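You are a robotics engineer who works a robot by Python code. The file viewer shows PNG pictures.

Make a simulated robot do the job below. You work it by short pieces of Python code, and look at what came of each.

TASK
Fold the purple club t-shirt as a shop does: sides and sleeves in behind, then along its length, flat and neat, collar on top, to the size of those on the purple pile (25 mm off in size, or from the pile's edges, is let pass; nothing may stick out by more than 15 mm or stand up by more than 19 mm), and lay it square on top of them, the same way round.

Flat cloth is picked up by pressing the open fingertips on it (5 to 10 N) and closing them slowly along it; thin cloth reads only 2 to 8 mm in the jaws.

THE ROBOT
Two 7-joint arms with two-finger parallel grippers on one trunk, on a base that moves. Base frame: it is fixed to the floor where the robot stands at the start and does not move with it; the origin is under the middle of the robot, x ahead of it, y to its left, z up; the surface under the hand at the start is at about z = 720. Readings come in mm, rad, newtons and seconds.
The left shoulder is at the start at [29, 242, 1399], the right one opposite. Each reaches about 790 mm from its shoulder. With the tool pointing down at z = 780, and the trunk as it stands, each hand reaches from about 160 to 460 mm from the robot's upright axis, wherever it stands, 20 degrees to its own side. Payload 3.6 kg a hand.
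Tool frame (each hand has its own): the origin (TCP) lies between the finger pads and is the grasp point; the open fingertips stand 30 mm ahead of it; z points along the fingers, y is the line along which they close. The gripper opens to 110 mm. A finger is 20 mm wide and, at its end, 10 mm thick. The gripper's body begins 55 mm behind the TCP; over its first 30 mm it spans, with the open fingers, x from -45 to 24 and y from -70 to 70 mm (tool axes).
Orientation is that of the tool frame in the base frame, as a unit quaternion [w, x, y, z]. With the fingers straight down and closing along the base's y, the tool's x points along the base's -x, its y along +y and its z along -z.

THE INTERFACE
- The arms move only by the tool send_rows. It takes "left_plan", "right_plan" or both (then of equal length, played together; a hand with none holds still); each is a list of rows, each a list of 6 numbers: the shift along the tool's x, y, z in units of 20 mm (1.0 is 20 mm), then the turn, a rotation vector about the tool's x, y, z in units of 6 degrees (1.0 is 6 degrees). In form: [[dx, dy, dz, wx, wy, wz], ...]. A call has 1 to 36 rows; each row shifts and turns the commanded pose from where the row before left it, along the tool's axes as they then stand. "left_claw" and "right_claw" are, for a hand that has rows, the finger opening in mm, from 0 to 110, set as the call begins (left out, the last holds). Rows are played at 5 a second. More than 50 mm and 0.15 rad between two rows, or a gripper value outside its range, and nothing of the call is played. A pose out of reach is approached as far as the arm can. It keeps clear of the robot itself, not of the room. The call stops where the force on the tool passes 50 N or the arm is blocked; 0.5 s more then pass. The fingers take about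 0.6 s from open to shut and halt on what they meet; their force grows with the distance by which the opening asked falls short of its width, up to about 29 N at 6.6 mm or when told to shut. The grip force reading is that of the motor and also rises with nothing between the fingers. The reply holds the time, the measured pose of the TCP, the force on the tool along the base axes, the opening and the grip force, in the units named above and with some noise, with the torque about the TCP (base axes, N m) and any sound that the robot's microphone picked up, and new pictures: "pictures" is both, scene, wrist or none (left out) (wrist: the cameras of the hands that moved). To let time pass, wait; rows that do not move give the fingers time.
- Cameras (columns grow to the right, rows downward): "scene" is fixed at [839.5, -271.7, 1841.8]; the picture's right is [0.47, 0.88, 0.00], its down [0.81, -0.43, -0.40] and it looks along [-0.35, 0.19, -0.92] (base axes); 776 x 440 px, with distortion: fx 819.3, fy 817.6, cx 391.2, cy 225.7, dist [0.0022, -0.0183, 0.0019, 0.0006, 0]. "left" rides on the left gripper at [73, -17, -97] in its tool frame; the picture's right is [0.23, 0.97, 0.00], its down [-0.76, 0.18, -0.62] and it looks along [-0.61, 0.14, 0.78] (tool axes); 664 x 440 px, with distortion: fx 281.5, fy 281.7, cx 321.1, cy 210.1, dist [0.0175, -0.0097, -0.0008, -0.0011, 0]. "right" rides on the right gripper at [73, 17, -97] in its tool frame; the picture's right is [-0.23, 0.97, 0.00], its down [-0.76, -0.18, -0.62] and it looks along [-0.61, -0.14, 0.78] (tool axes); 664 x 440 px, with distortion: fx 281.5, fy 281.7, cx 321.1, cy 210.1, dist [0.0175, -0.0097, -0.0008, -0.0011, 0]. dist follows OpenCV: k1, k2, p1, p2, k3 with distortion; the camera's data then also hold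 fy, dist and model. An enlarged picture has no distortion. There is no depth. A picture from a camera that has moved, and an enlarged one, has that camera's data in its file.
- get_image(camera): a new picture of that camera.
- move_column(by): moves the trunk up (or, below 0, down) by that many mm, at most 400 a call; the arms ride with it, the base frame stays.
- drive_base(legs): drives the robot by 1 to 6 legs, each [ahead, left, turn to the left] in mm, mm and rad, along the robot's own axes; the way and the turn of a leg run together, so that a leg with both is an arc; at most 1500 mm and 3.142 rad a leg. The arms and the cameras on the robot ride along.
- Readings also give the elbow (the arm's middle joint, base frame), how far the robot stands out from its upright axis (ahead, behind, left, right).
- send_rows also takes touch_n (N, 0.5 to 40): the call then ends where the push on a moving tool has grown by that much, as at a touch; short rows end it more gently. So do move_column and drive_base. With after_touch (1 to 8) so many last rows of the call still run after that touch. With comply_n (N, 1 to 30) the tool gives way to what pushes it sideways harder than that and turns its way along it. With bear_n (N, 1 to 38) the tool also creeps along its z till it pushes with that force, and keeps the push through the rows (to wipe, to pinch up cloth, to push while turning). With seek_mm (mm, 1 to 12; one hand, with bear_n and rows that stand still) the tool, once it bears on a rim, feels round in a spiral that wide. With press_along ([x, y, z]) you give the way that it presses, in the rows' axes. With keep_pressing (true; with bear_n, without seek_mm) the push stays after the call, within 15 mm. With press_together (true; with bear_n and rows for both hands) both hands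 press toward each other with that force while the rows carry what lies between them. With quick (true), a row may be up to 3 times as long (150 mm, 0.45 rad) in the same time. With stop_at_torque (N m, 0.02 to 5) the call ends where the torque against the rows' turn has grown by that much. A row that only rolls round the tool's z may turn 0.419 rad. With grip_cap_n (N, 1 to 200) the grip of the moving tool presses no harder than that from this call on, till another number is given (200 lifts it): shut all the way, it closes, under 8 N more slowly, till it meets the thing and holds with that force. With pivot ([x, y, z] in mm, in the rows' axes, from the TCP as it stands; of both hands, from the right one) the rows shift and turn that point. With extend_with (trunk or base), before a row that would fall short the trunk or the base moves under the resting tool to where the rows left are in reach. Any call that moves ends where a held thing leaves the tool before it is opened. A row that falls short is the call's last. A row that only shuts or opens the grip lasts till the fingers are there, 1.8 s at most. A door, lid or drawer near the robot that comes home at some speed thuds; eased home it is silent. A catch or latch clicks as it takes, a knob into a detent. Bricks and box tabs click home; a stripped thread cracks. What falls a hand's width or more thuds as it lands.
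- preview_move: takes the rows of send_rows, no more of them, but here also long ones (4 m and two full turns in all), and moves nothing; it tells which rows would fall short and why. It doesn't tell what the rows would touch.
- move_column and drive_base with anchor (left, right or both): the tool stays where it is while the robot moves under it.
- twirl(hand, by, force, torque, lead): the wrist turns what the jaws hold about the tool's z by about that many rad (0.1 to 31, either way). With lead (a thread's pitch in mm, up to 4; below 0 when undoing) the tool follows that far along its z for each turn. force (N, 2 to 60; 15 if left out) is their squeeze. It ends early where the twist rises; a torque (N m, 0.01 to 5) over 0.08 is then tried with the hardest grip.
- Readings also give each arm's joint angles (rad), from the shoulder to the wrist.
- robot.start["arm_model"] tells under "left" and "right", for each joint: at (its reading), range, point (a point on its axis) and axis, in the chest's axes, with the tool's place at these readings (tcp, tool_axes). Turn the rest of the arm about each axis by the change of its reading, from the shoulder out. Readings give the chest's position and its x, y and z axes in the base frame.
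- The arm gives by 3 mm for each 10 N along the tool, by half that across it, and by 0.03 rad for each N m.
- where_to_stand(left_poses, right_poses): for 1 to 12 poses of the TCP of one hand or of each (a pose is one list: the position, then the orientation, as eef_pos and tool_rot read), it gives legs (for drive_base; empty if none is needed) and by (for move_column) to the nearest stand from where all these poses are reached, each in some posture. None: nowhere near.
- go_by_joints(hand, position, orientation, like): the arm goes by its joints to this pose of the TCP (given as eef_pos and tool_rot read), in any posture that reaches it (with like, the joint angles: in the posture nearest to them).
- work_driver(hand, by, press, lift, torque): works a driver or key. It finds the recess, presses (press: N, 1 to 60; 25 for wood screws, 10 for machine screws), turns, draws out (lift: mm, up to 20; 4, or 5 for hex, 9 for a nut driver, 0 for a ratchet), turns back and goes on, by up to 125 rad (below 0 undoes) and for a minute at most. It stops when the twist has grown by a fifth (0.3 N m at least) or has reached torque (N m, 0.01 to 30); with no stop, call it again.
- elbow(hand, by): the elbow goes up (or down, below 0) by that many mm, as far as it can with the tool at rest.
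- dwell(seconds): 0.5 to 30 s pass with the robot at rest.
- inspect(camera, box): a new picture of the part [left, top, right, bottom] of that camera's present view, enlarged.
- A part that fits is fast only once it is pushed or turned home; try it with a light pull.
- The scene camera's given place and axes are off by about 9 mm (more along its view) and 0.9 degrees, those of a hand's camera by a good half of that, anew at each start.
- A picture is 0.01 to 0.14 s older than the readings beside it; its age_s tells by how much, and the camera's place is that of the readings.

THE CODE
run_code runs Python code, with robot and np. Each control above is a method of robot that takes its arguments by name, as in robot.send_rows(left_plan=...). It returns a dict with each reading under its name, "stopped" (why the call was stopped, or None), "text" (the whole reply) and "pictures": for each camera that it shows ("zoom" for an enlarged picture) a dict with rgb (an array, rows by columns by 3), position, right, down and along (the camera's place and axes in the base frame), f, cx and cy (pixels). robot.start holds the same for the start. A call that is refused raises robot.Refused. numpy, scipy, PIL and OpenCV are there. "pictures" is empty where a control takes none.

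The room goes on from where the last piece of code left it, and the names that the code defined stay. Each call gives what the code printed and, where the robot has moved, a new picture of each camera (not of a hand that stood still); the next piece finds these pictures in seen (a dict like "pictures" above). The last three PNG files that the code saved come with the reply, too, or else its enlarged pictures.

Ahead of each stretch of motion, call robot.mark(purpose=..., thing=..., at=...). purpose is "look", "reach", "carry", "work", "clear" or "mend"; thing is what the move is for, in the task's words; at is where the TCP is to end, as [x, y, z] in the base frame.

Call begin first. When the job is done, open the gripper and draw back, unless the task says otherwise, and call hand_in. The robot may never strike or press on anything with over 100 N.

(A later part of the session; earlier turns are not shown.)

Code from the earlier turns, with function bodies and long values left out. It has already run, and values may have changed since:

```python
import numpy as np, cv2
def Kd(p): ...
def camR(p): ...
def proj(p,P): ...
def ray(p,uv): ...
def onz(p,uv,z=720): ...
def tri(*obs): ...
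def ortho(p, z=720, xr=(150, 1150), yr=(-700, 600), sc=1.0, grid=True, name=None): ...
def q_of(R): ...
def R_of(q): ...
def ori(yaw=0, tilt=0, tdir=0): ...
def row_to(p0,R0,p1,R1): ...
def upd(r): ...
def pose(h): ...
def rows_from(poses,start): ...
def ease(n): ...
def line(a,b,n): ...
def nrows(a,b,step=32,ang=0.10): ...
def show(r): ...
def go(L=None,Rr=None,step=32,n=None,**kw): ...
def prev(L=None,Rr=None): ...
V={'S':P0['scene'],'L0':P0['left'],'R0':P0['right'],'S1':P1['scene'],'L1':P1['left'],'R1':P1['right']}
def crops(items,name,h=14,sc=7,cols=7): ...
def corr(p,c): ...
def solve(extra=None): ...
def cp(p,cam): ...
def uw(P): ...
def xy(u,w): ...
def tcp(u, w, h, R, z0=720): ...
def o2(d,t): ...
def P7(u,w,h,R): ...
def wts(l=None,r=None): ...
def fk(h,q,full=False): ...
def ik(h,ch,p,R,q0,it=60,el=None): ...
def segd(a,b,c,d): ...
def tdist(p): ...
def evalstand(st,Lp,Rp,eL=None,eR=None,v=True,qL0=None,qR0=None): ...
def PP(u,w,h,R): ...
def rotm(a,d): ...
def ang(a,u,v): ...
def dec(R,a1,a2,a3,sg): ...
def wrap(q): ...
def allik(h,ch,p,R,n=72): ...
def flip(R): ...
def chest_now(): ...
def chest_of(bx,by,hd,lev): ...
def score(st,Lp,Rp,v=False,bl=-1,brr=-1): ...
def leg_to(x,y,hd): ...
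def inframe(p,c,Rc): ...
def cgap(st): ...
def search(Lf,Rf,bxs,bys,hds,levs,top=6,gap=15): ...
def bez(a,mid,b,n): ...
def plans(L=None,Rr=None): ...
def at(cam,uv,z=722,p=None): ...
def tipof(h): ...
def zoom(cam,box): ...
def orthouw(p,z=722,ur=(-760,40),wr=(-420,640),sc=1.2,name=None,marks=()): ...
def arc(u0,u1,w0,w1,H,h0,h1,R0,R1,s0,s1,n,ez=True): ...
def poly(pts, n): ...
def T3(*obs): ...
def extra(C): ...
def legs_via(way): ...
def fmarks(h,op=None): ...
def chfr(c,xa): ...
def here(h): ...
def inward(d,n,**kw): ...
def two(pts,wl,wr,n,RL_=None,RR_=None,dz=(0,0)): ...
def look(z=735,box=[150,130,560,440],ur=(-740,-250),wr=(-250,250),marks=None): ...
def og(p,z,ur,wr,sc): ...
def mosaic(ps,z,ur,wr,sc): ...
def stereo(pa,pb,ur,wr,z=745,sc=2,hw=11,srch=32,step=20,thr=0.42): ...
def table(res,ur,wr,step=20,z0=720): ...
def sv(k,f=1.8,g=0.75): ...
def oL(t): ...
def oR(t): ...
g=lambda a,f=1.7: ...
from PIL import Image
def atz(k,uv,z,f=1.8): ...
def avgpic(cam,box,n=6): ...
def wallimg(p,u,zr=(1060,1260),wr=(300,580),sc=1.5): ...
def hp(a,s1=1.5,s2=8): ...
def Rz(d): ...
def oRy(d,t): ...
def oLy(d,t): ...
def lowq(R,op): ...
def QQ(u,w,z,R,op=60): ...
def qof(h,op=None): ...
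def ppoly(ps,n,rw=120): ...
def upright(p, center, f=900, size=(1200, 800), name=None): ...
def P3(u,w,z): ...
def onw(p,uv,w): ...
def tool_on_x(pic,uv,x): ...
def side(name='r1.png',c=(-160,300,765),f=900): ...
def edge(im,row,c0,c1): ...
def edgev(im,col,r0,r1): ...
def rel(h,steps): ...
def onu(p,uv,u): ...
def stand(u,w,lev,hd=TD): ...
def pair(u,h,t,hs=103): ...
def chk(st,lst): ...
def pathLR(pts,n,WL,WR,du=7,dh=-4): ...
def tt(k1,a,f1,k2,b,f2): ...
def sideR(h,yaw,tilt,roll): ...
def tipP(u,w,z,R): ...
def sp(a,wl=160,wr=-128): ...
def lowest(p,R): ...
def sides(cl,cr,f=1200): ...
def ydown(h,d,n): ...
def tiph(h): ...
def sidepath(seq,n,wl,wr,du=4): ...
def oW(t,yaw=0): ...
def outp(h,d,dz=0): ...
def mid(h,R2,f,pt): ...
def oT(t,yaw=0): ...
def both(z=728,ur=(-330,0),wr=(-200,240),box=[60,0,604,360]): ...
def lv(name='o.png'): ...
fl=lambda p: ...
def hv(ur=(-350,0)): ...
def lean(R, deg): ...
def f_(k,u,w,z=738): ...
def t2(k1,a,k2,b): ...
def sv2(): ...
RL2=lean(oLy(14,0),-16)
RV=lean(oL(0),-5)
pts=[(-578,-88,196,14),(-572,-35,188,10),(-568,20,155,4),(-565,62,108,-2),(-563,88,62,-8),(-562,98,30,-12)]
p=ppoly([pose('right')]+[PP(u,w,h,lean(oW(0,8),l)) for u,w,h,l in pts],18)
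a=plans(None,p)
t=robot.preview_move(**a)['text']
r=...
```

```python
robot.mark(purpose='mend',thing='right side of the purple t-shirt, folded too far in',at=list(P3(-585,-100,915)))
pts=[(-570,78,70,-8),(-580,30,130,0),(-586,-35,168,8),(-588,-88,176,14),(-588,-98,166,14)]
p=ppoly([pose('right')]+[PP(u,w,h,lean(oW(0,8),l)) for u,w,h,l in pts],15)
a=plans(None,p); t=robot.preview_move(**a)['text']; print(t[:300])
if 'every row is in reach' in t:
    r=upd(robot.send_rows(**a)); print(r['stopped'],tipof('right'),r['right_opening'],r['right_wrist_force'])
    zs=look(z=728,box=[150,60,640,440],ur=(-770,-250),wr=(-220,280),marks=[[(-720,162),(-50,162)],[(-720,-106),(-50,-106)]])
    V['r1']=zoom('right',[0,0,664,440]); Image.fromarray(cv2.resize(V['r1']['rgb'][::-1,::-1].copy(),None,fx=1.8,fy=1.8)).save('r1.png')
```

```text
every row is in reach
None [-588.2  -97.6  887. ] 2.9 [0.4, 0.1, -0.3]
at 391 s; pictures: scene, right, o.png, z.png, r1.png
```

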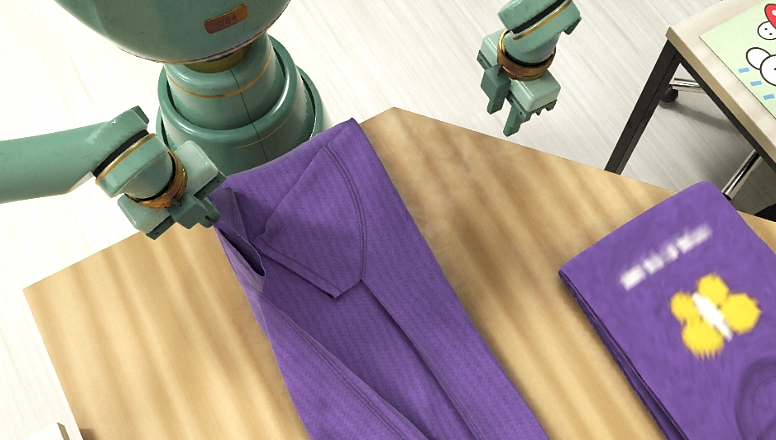

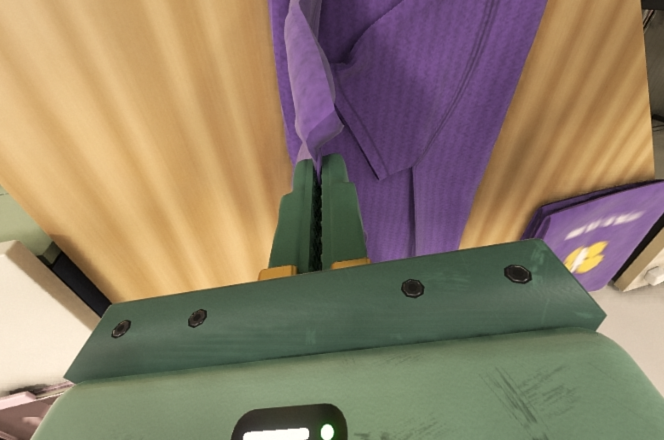

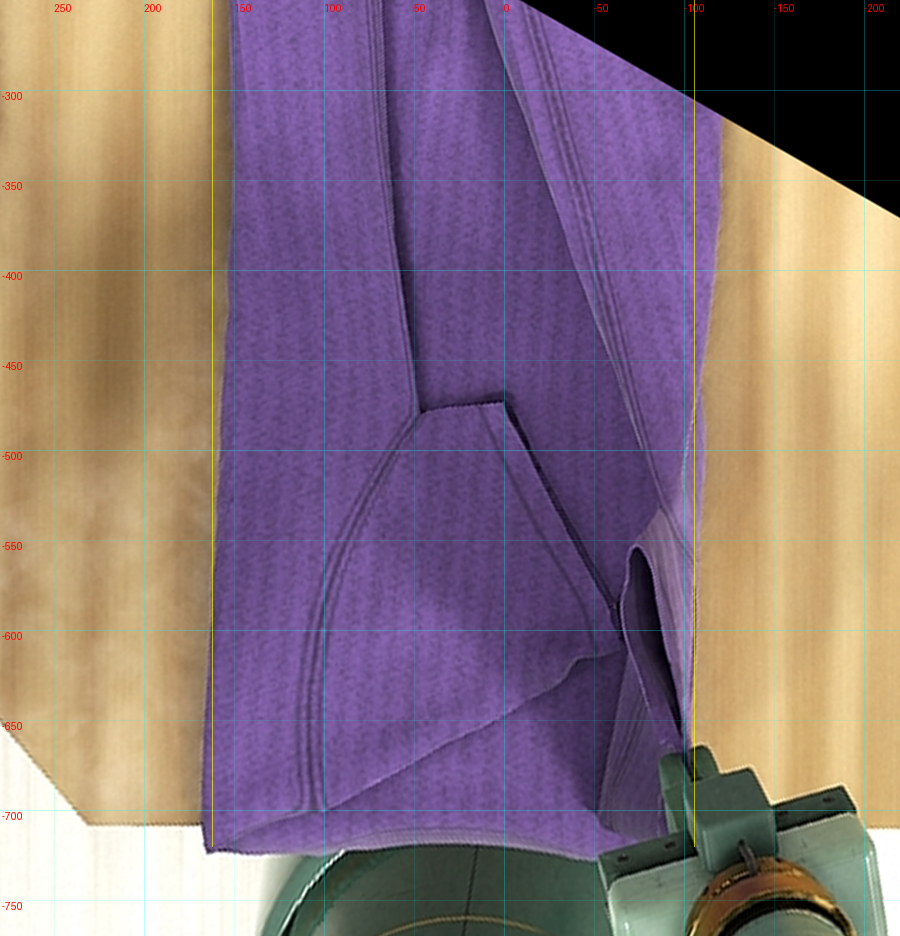

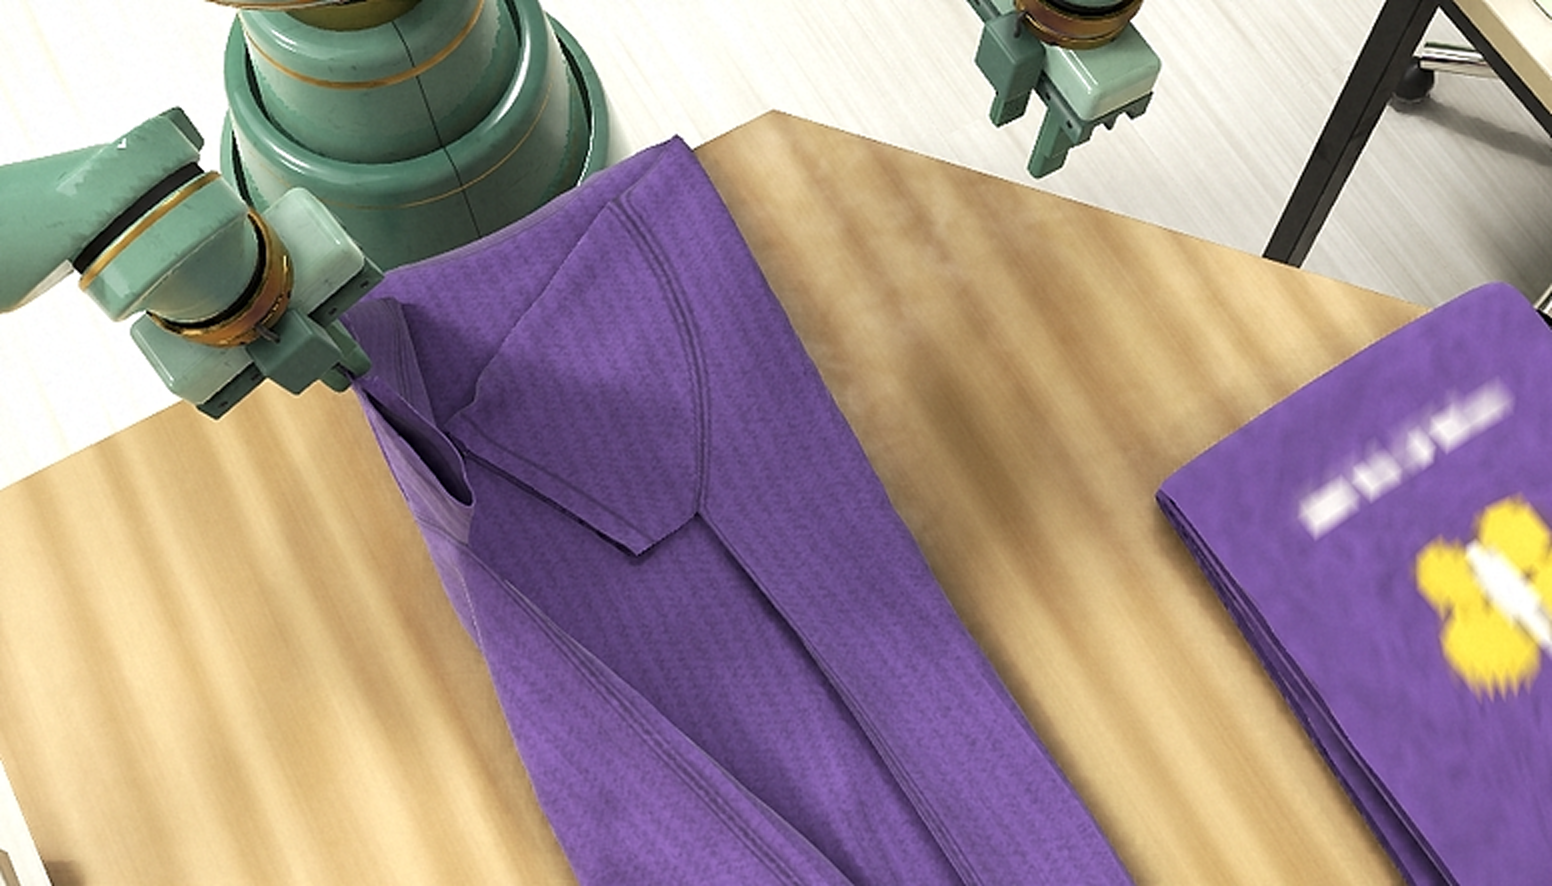

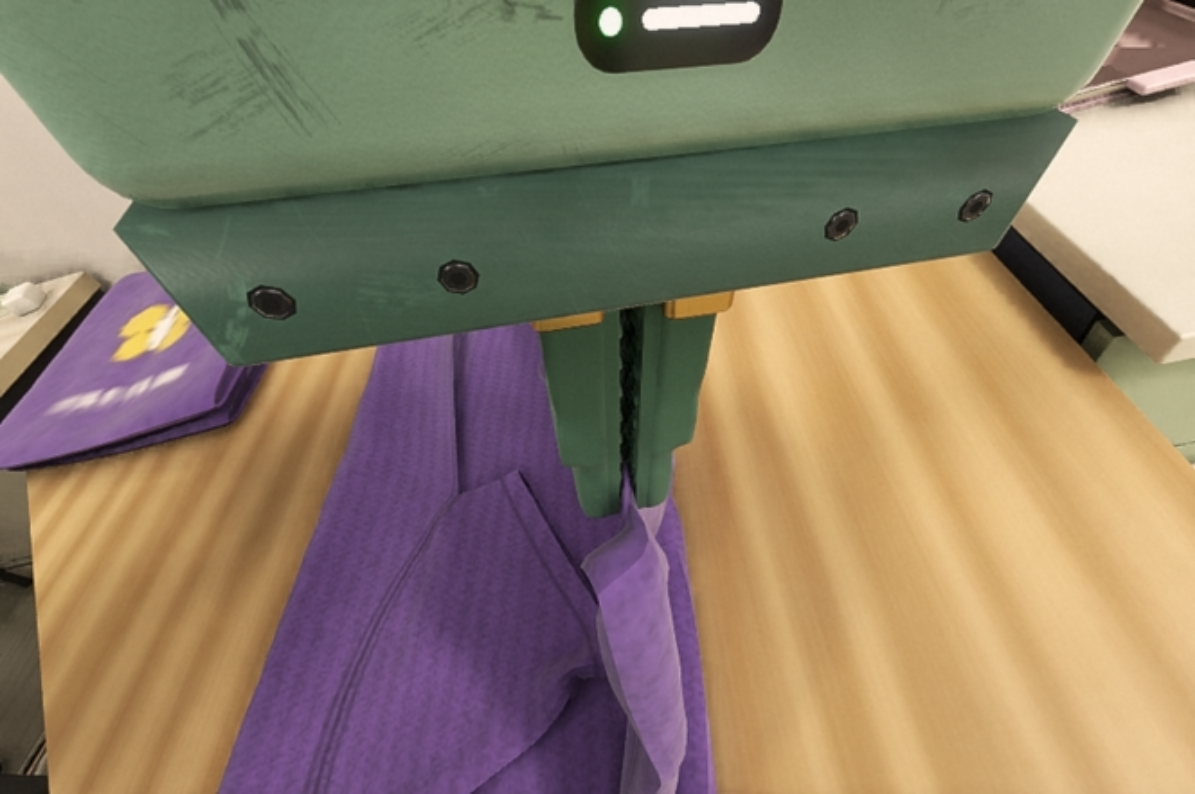

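```python
robot.mark(purpose='work',thing='right side and sleeve of the purple t-shirt, folded in',at=list(P3(-570,70,778)))
pts=[(-583,-50,158,10),(-579,0,130,4),(-575,38,90,-2),(-572,60,54,-8),(-570,68,30,-12)]
p=ppoly([pose('right')]+[PP(u,w,h,lean(oW(0,8),l)) for u,w,h,l in pts],16)
a=plans(None,p); t=robot.preview_move(**a)['text']; print(t[:300])
if 'every row is in reach' in t:
    r=upd(robot.send_rows(**a)); print(r['stopped'],tipof('right'),r['right_opening'],r['right_wrist_force'])
    zs=look(z=728,box=[150,60,640,440],ur=(-770,-250),wr=(-220,280),marks=[[(-720,162),(-50,162)],[(-720,-106),(-50,-106)]])
    V['r1']=zoom('right',[0,0,664,440]); Image.fromarray(cv2.resize(V['r1']['rgb'][::-1,::-1].copy(),None,fx=1.8,fy=1.8)).save('r1.png')
```

```text
every row is in reach
None [-570.    68.8  750.8] 2.9 [0.4, -0.4, 0.1]
at 395 s; pictures: scene, right, o.png, z.png, r1.png
```

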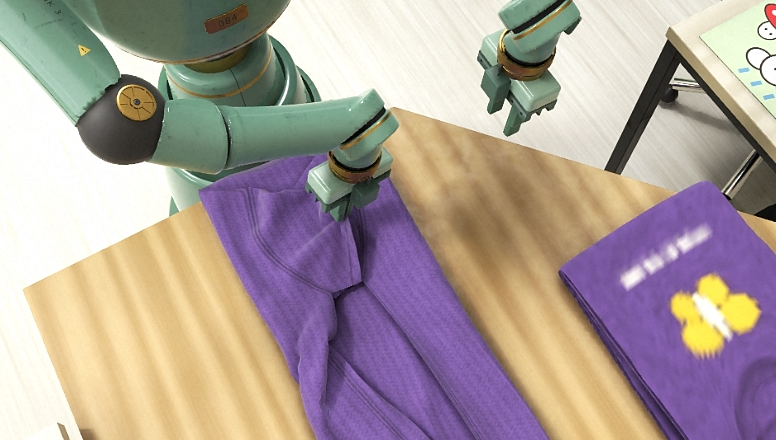

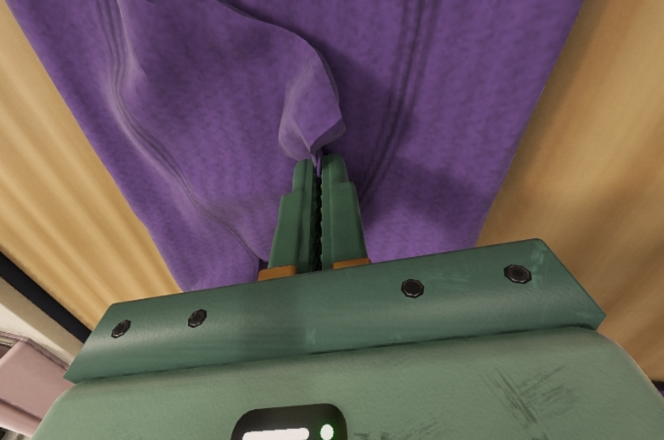

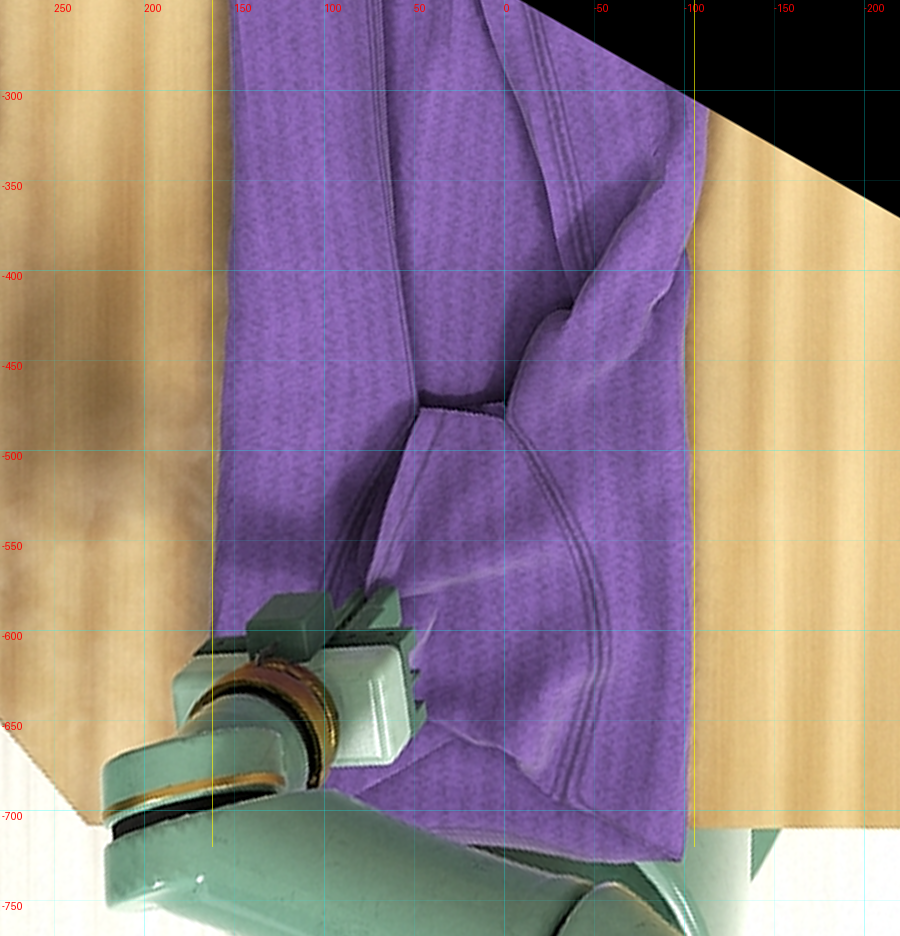

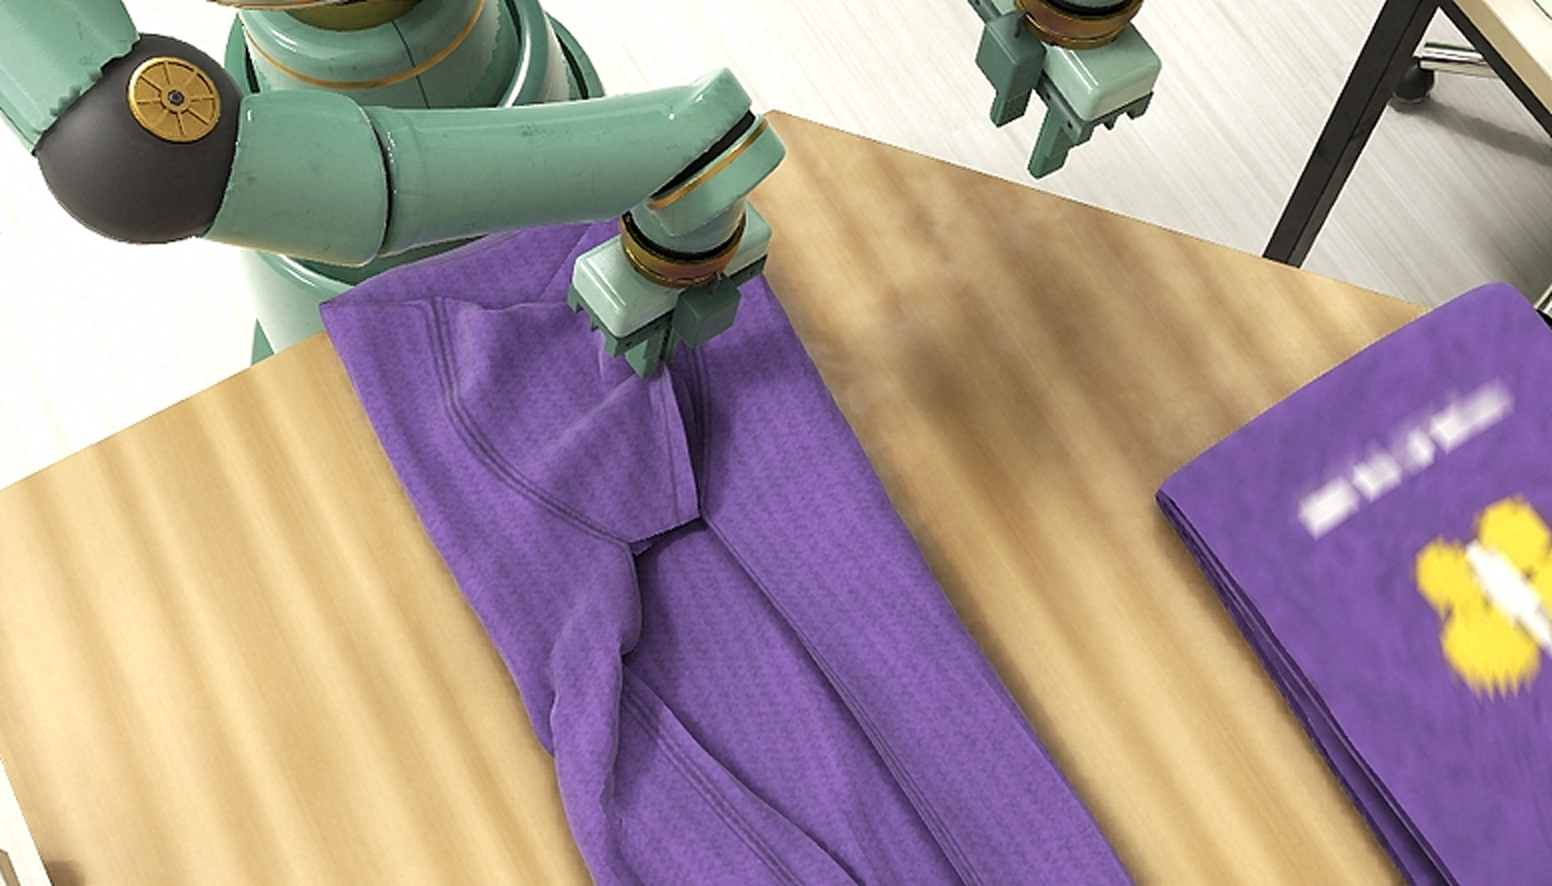

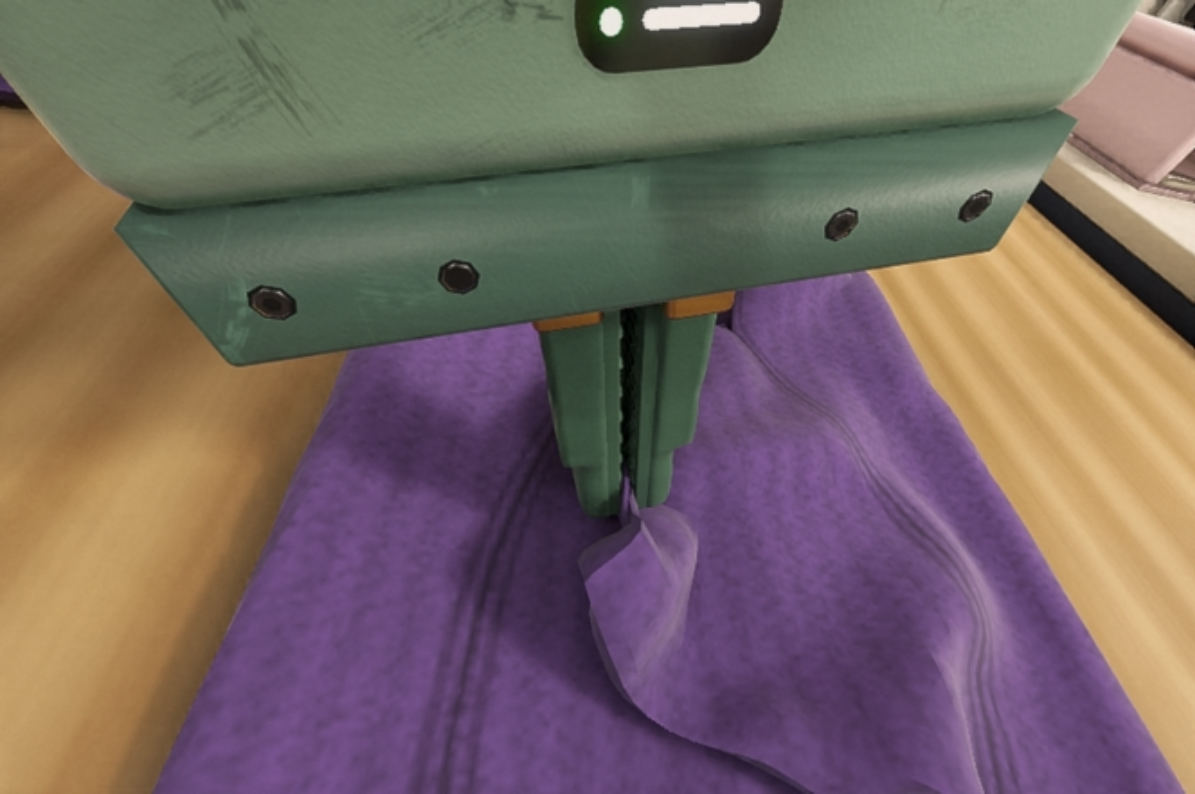

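```python
robot.mark(purpose='work',thing='right sleeve of the purple t-shirt, laid flat',at=list(P3(-562,70,765)))
RE=lean(oW(0,8),-14)
p=poly([here('right'),(-563,74,24,RE),(-561,76,14,RE)],4)
r=upd(robot.send_rows(**plans(None,p))); print(r['stopped'],tipof('right'),r['right_opening'],r['right_wrist_force'])
robot.mark(purpose='mend',thing='pleat in the right side of the purple t-shirt',at=list(P3(-400,-35,840)))
Rr=[pose('right')]*2+ppoly([pose('right'),PP(-561,86,24,RE),PP(-555,88,55,RE),PP(-480,30,95,oW(12,0)),PP(-390,-35,90,oW(22,-8))],16)
L=[pose('left')]*2+ppoly([pose('left'),PP(-400,215,135,lean(oL(12),-10))],16)
a=plans(L,Rr); t=robot.preview_move(**a)['text']; print(t[:300])
if 'every row is in reach' in t:
    r=upd(robot.send_rows(**a,right_claw=38)); print(r['stopped'],tipof('left'),tipof('right'))
    zs=look(z=728,box=[150,60,640,440],ur=(-770,-250),wr=(-220,280),marks=[[(-720,162),(-50,162)],[(-720,-106),(-50,-106)]])
    V['l1']=zoom('left',[0,0,664,440]); sv('l1',1.8)
```

```text
None [-561.3   75.9  733.2] 2.9 [0.3, -0.7, 0.2]
every row is in reach
None [-400.5  214.1  854.5] [-389.3  -35.2  809.8]
at 400 s; pictures: scene, right, left, o.png, z.png, l1.png
```

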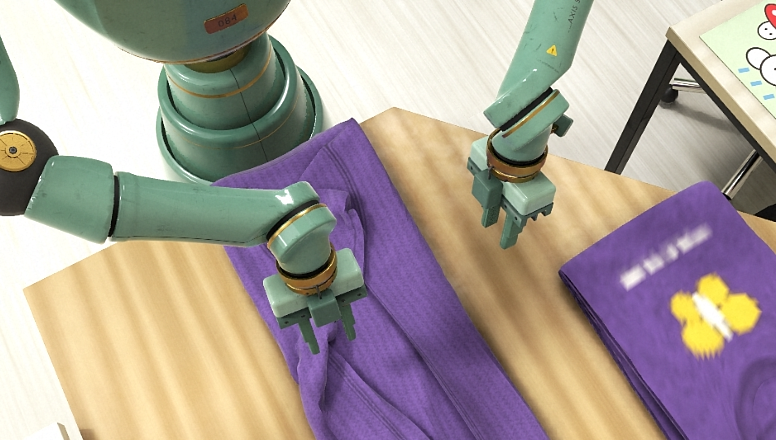

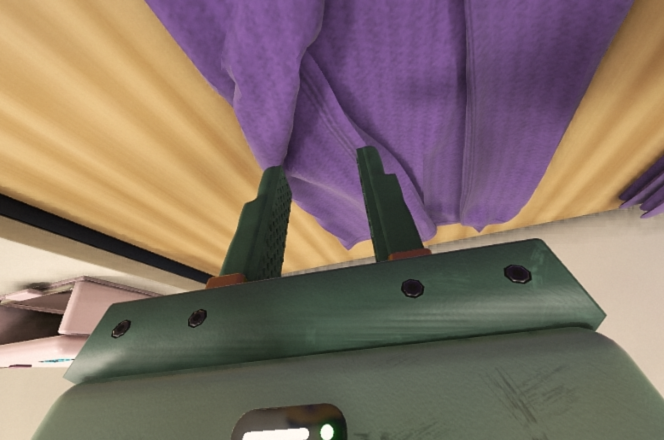

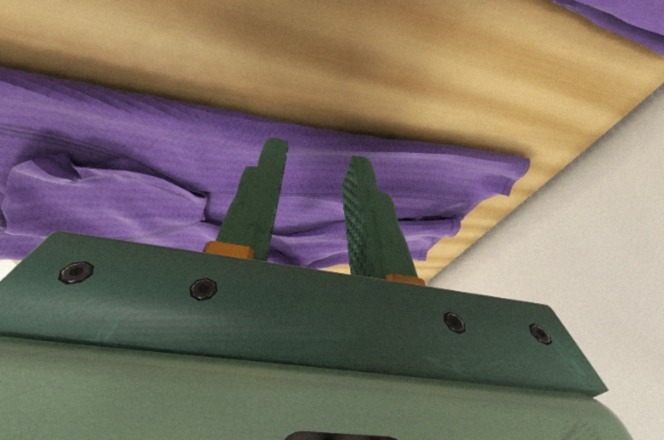

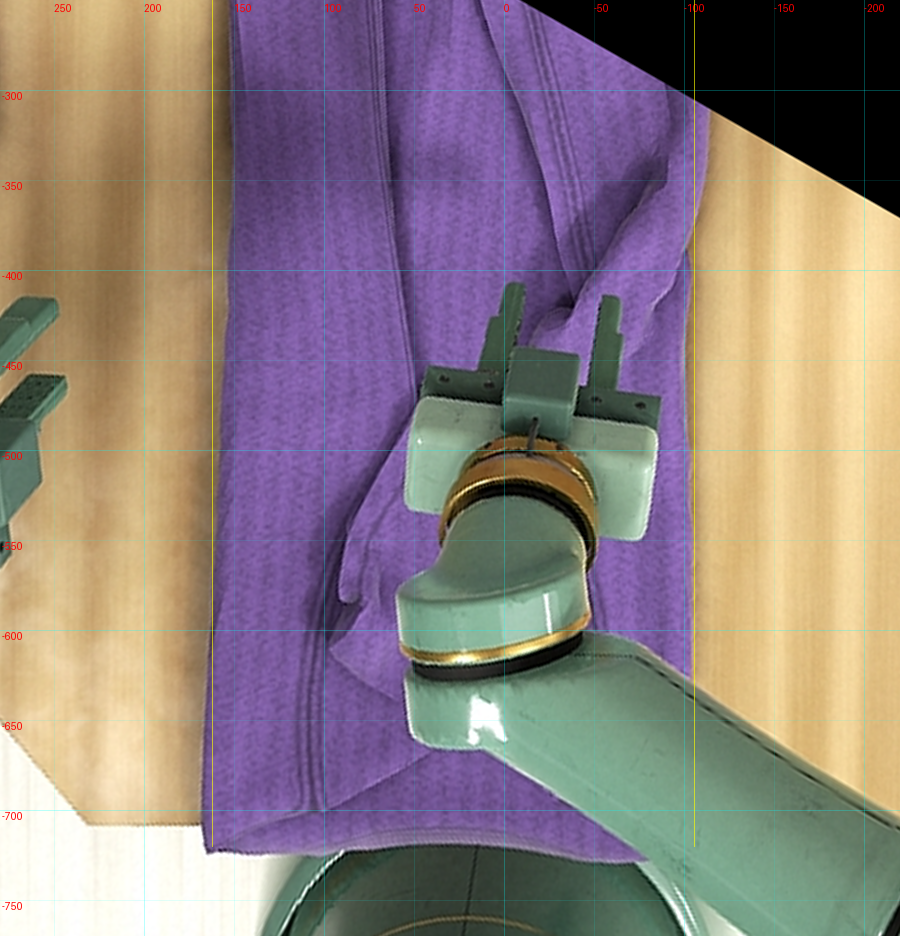

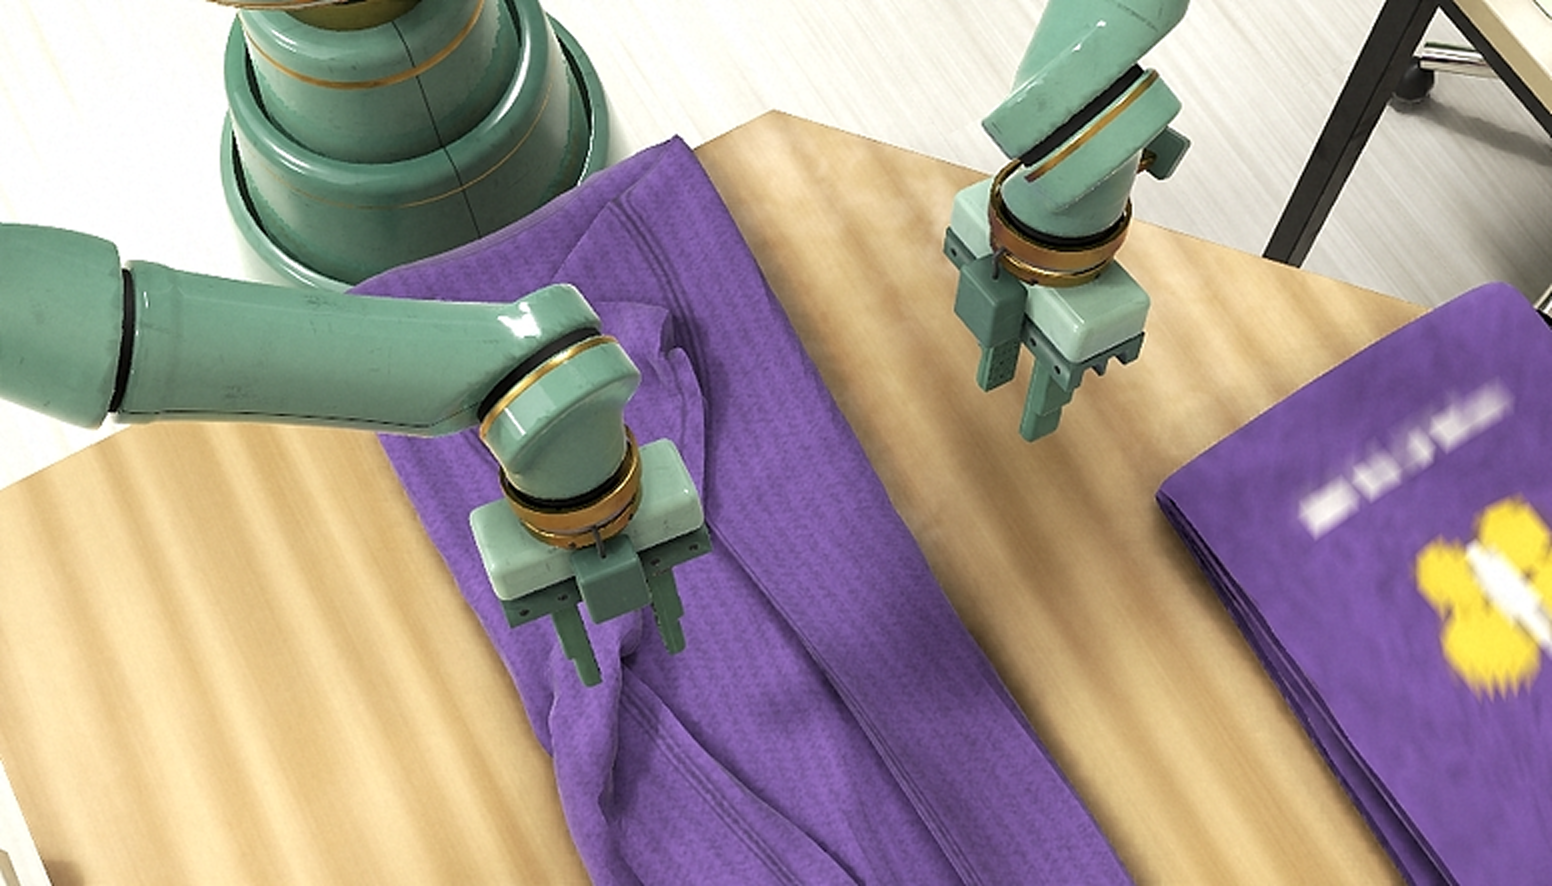

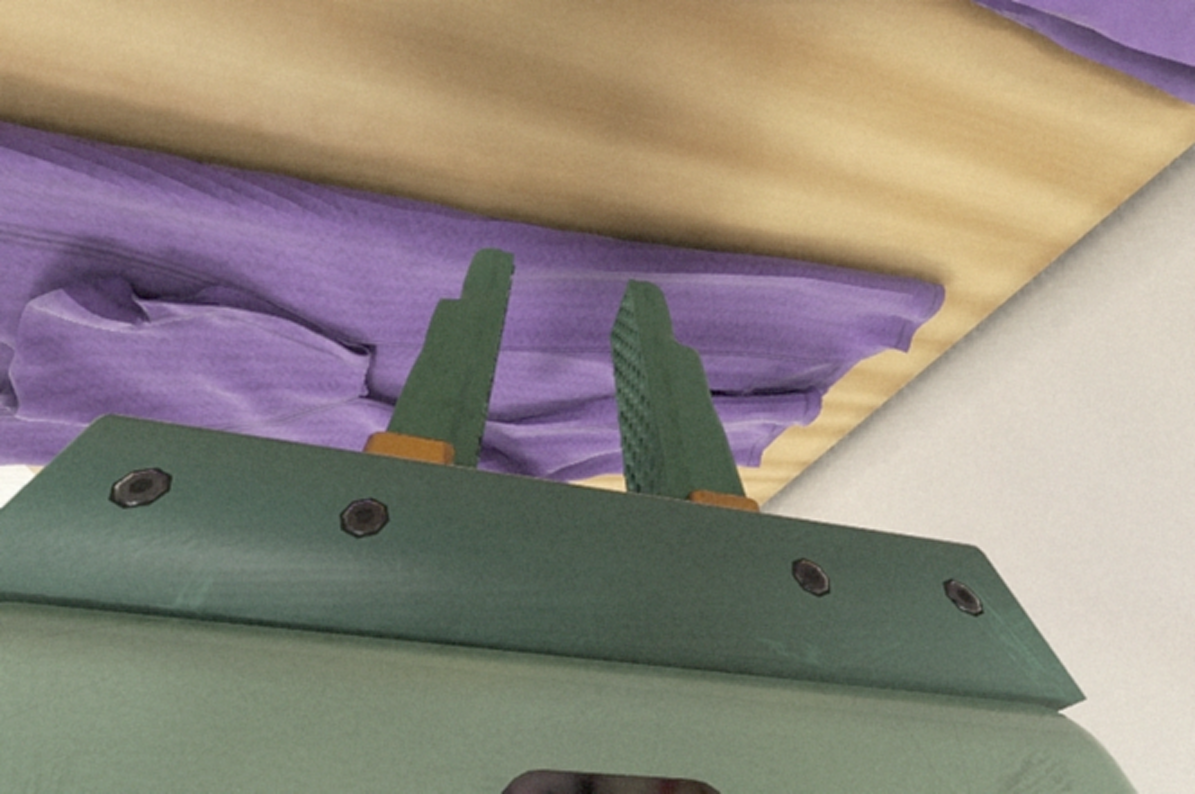

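```python
r=upd(robot.move_column(by=-228,anchor='both')); show(r); print(tipof('left'),tipof('right'))
V['r1']=avgpic('right',[130,0,560,285],3); V['r1']['rgb']=V['r1']['rgb'].astype(np.uint8); Image.fromarray(cv2.resize(V['r1']['rgb'][::-1,::-1].copy(),None,fx=1.8,fy=1.8)).save('r1.png')
orthouw(V['r1'],z=730,ur=(-480,-40),wr=(-160,200),sc=2.2,name='o.png',marks=fmarks('right'));
```

```text
t 404.2 stopped: None
left [518.   30.9 886.6] z [ 0.21 -0.16 -0.96] y [0.98 0.07 0.2 ] F [0.3, 0.5, -0.1] open 30.2 grip 0.0 elbow [321.9, 306.0, 1058.0] q [2.054, 0.878, -1.607, 2.037, 2.059, -1.625, 0.093]
right [ 535.6 -221.3  842.4] z [ 0.37 -0.04 -0.93] y [ 0.09  1.   -0.  ] F [0.0, -0.1, -0.2] open 37.9 grip 0.0 elbow [433.9, -497.0, 1077.1] q [2.1, 0.422, -1.812, 1.974, 1.808, -1.684, 2.243]
base [-5.5, -174.4, 0.047] chest [108.1, -168.3, 1030.7] [0.946, 0.046, -0.3209] travel [-144.0, 619.0] out [580.0, 310.0, 530.0, 400.0]
[-400.5  214.3  854.9] [-388.8  -34.9  810.8]
at 404 s; pictures: scene, r1.png, o.png
```

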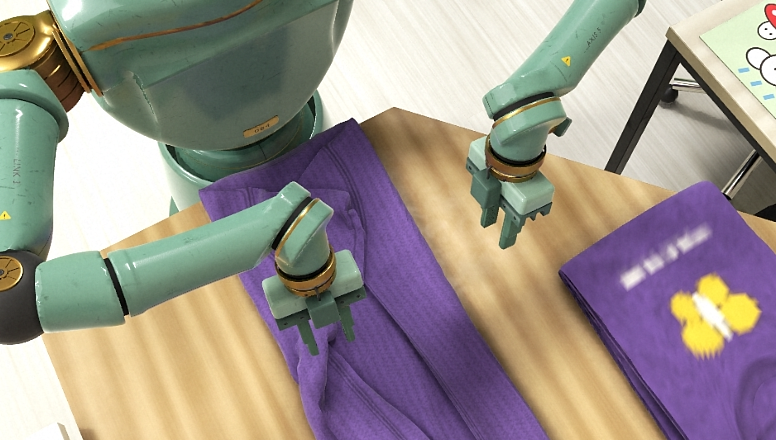

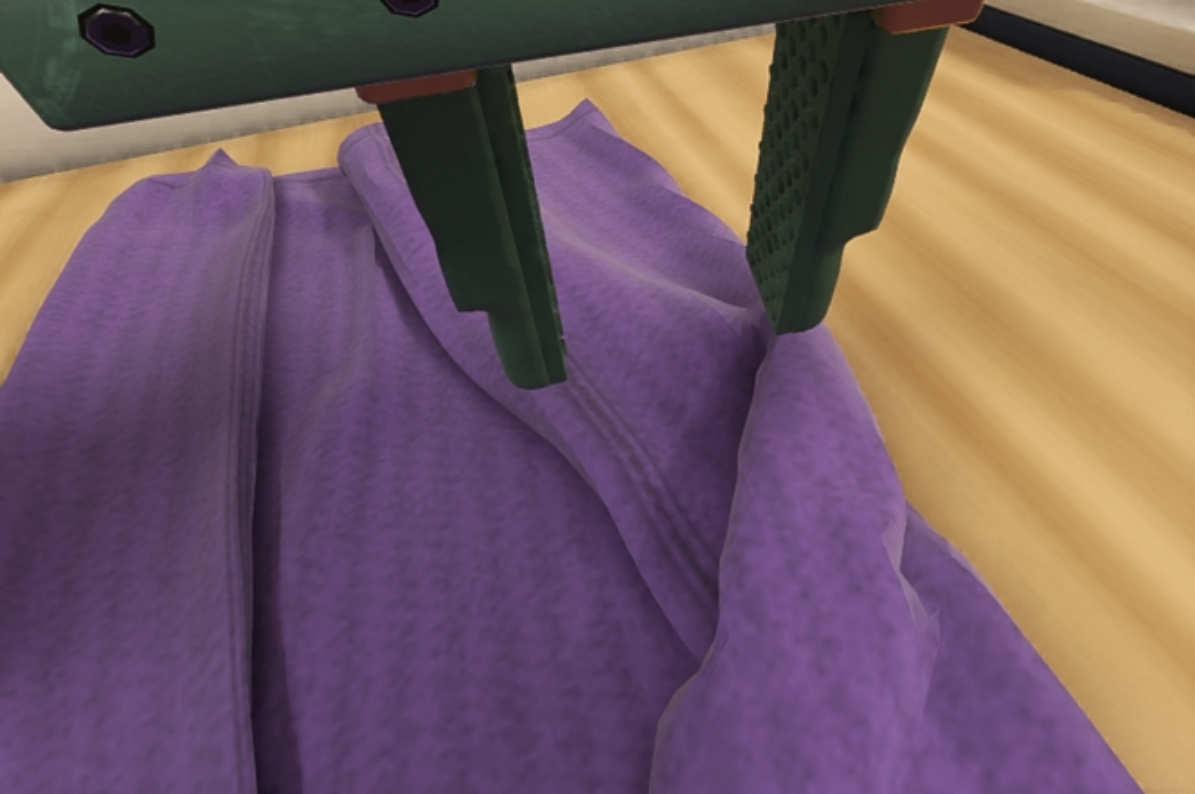

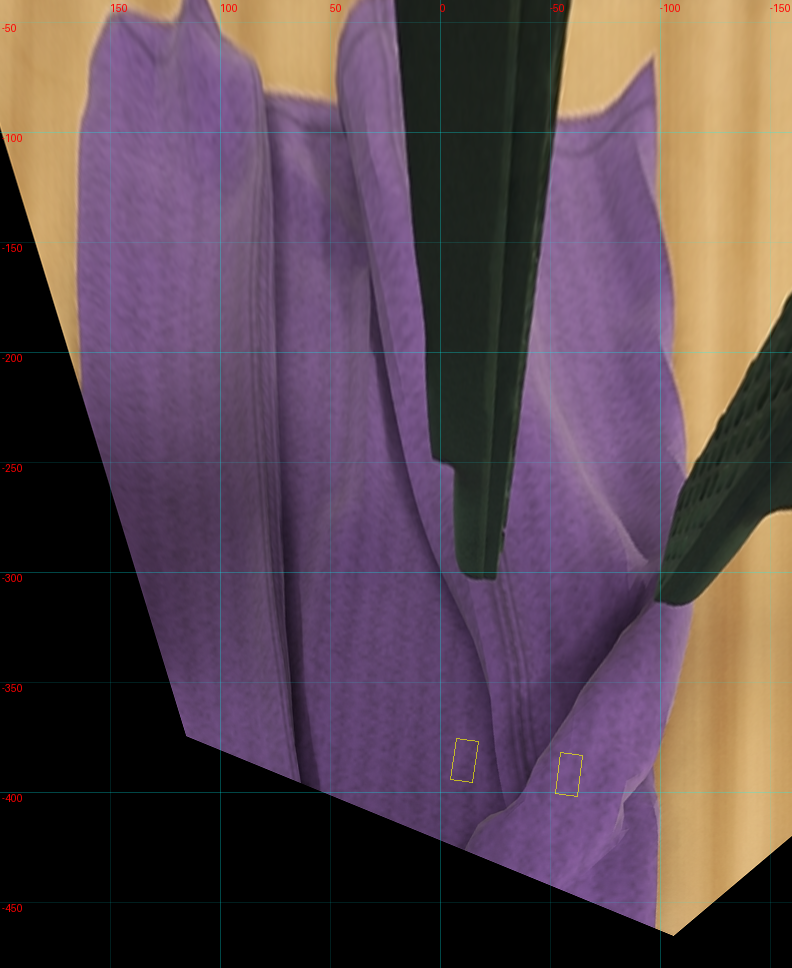

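```python
robot.mark(purpose='mend',thing='pleat in the right side of the purple t-shirt',at=list(P3(-365,-5,790)))
RF=oW(8,-8)
p=ppoly([pose('right'),PP(-366,-33,40,RF),PP(-363,-33,20,RF),PP(-363,-33,6,RF)],9)
a=plans(None,p); t=robot.preview_move(**a)['text']; print(t[:300])
r=upd(robot.send_rows(**a,right_claw=36)); print(r['stopped'],tipof('right'),r['right_wrist_force'])
r=upd(robot.send_rows(right_plan=[[0]*6]*6,right_claw=0,grip_cap_n=25)); print(r['stopped'],r['right_opening'],r['right_grip_force'],r['right_wrist_force'])
p=poly([here('right'),(-363,-30,25,RF),(-362,-12,48,RF)],6)
r=upd(robot.send_rows(**plans(None,p))); print(r['stopped'],tipof('right'),r['right_opening'],r['right_wrist_force'])
def sl():
    zs=look(z=728,box=[150,60,640,440],ur=(-770,-250),wr=(-220,280),marks=[[(-720,162),(-50,162)],[(-720,-106),(-50,-106)]])
    V['l1']=zoom('left',[60,40,560,290]); upright(V['l1'],P3(-380,0,745),f=800,size=(1300,600),name='l1.png')
sl()
```

```text
every row is in reach
None [-363.1  -33.3  727.3] [0.1, 0.4, 3.9]
None 2.6 27.7 [0.4, -1.5, 4.4]
None [-361.8  -12.1  766.3] 2.6 [0.5, -0.4, -0.4]
at 411 s; pictures: scene, right, o.png, z.png, l1.png
```

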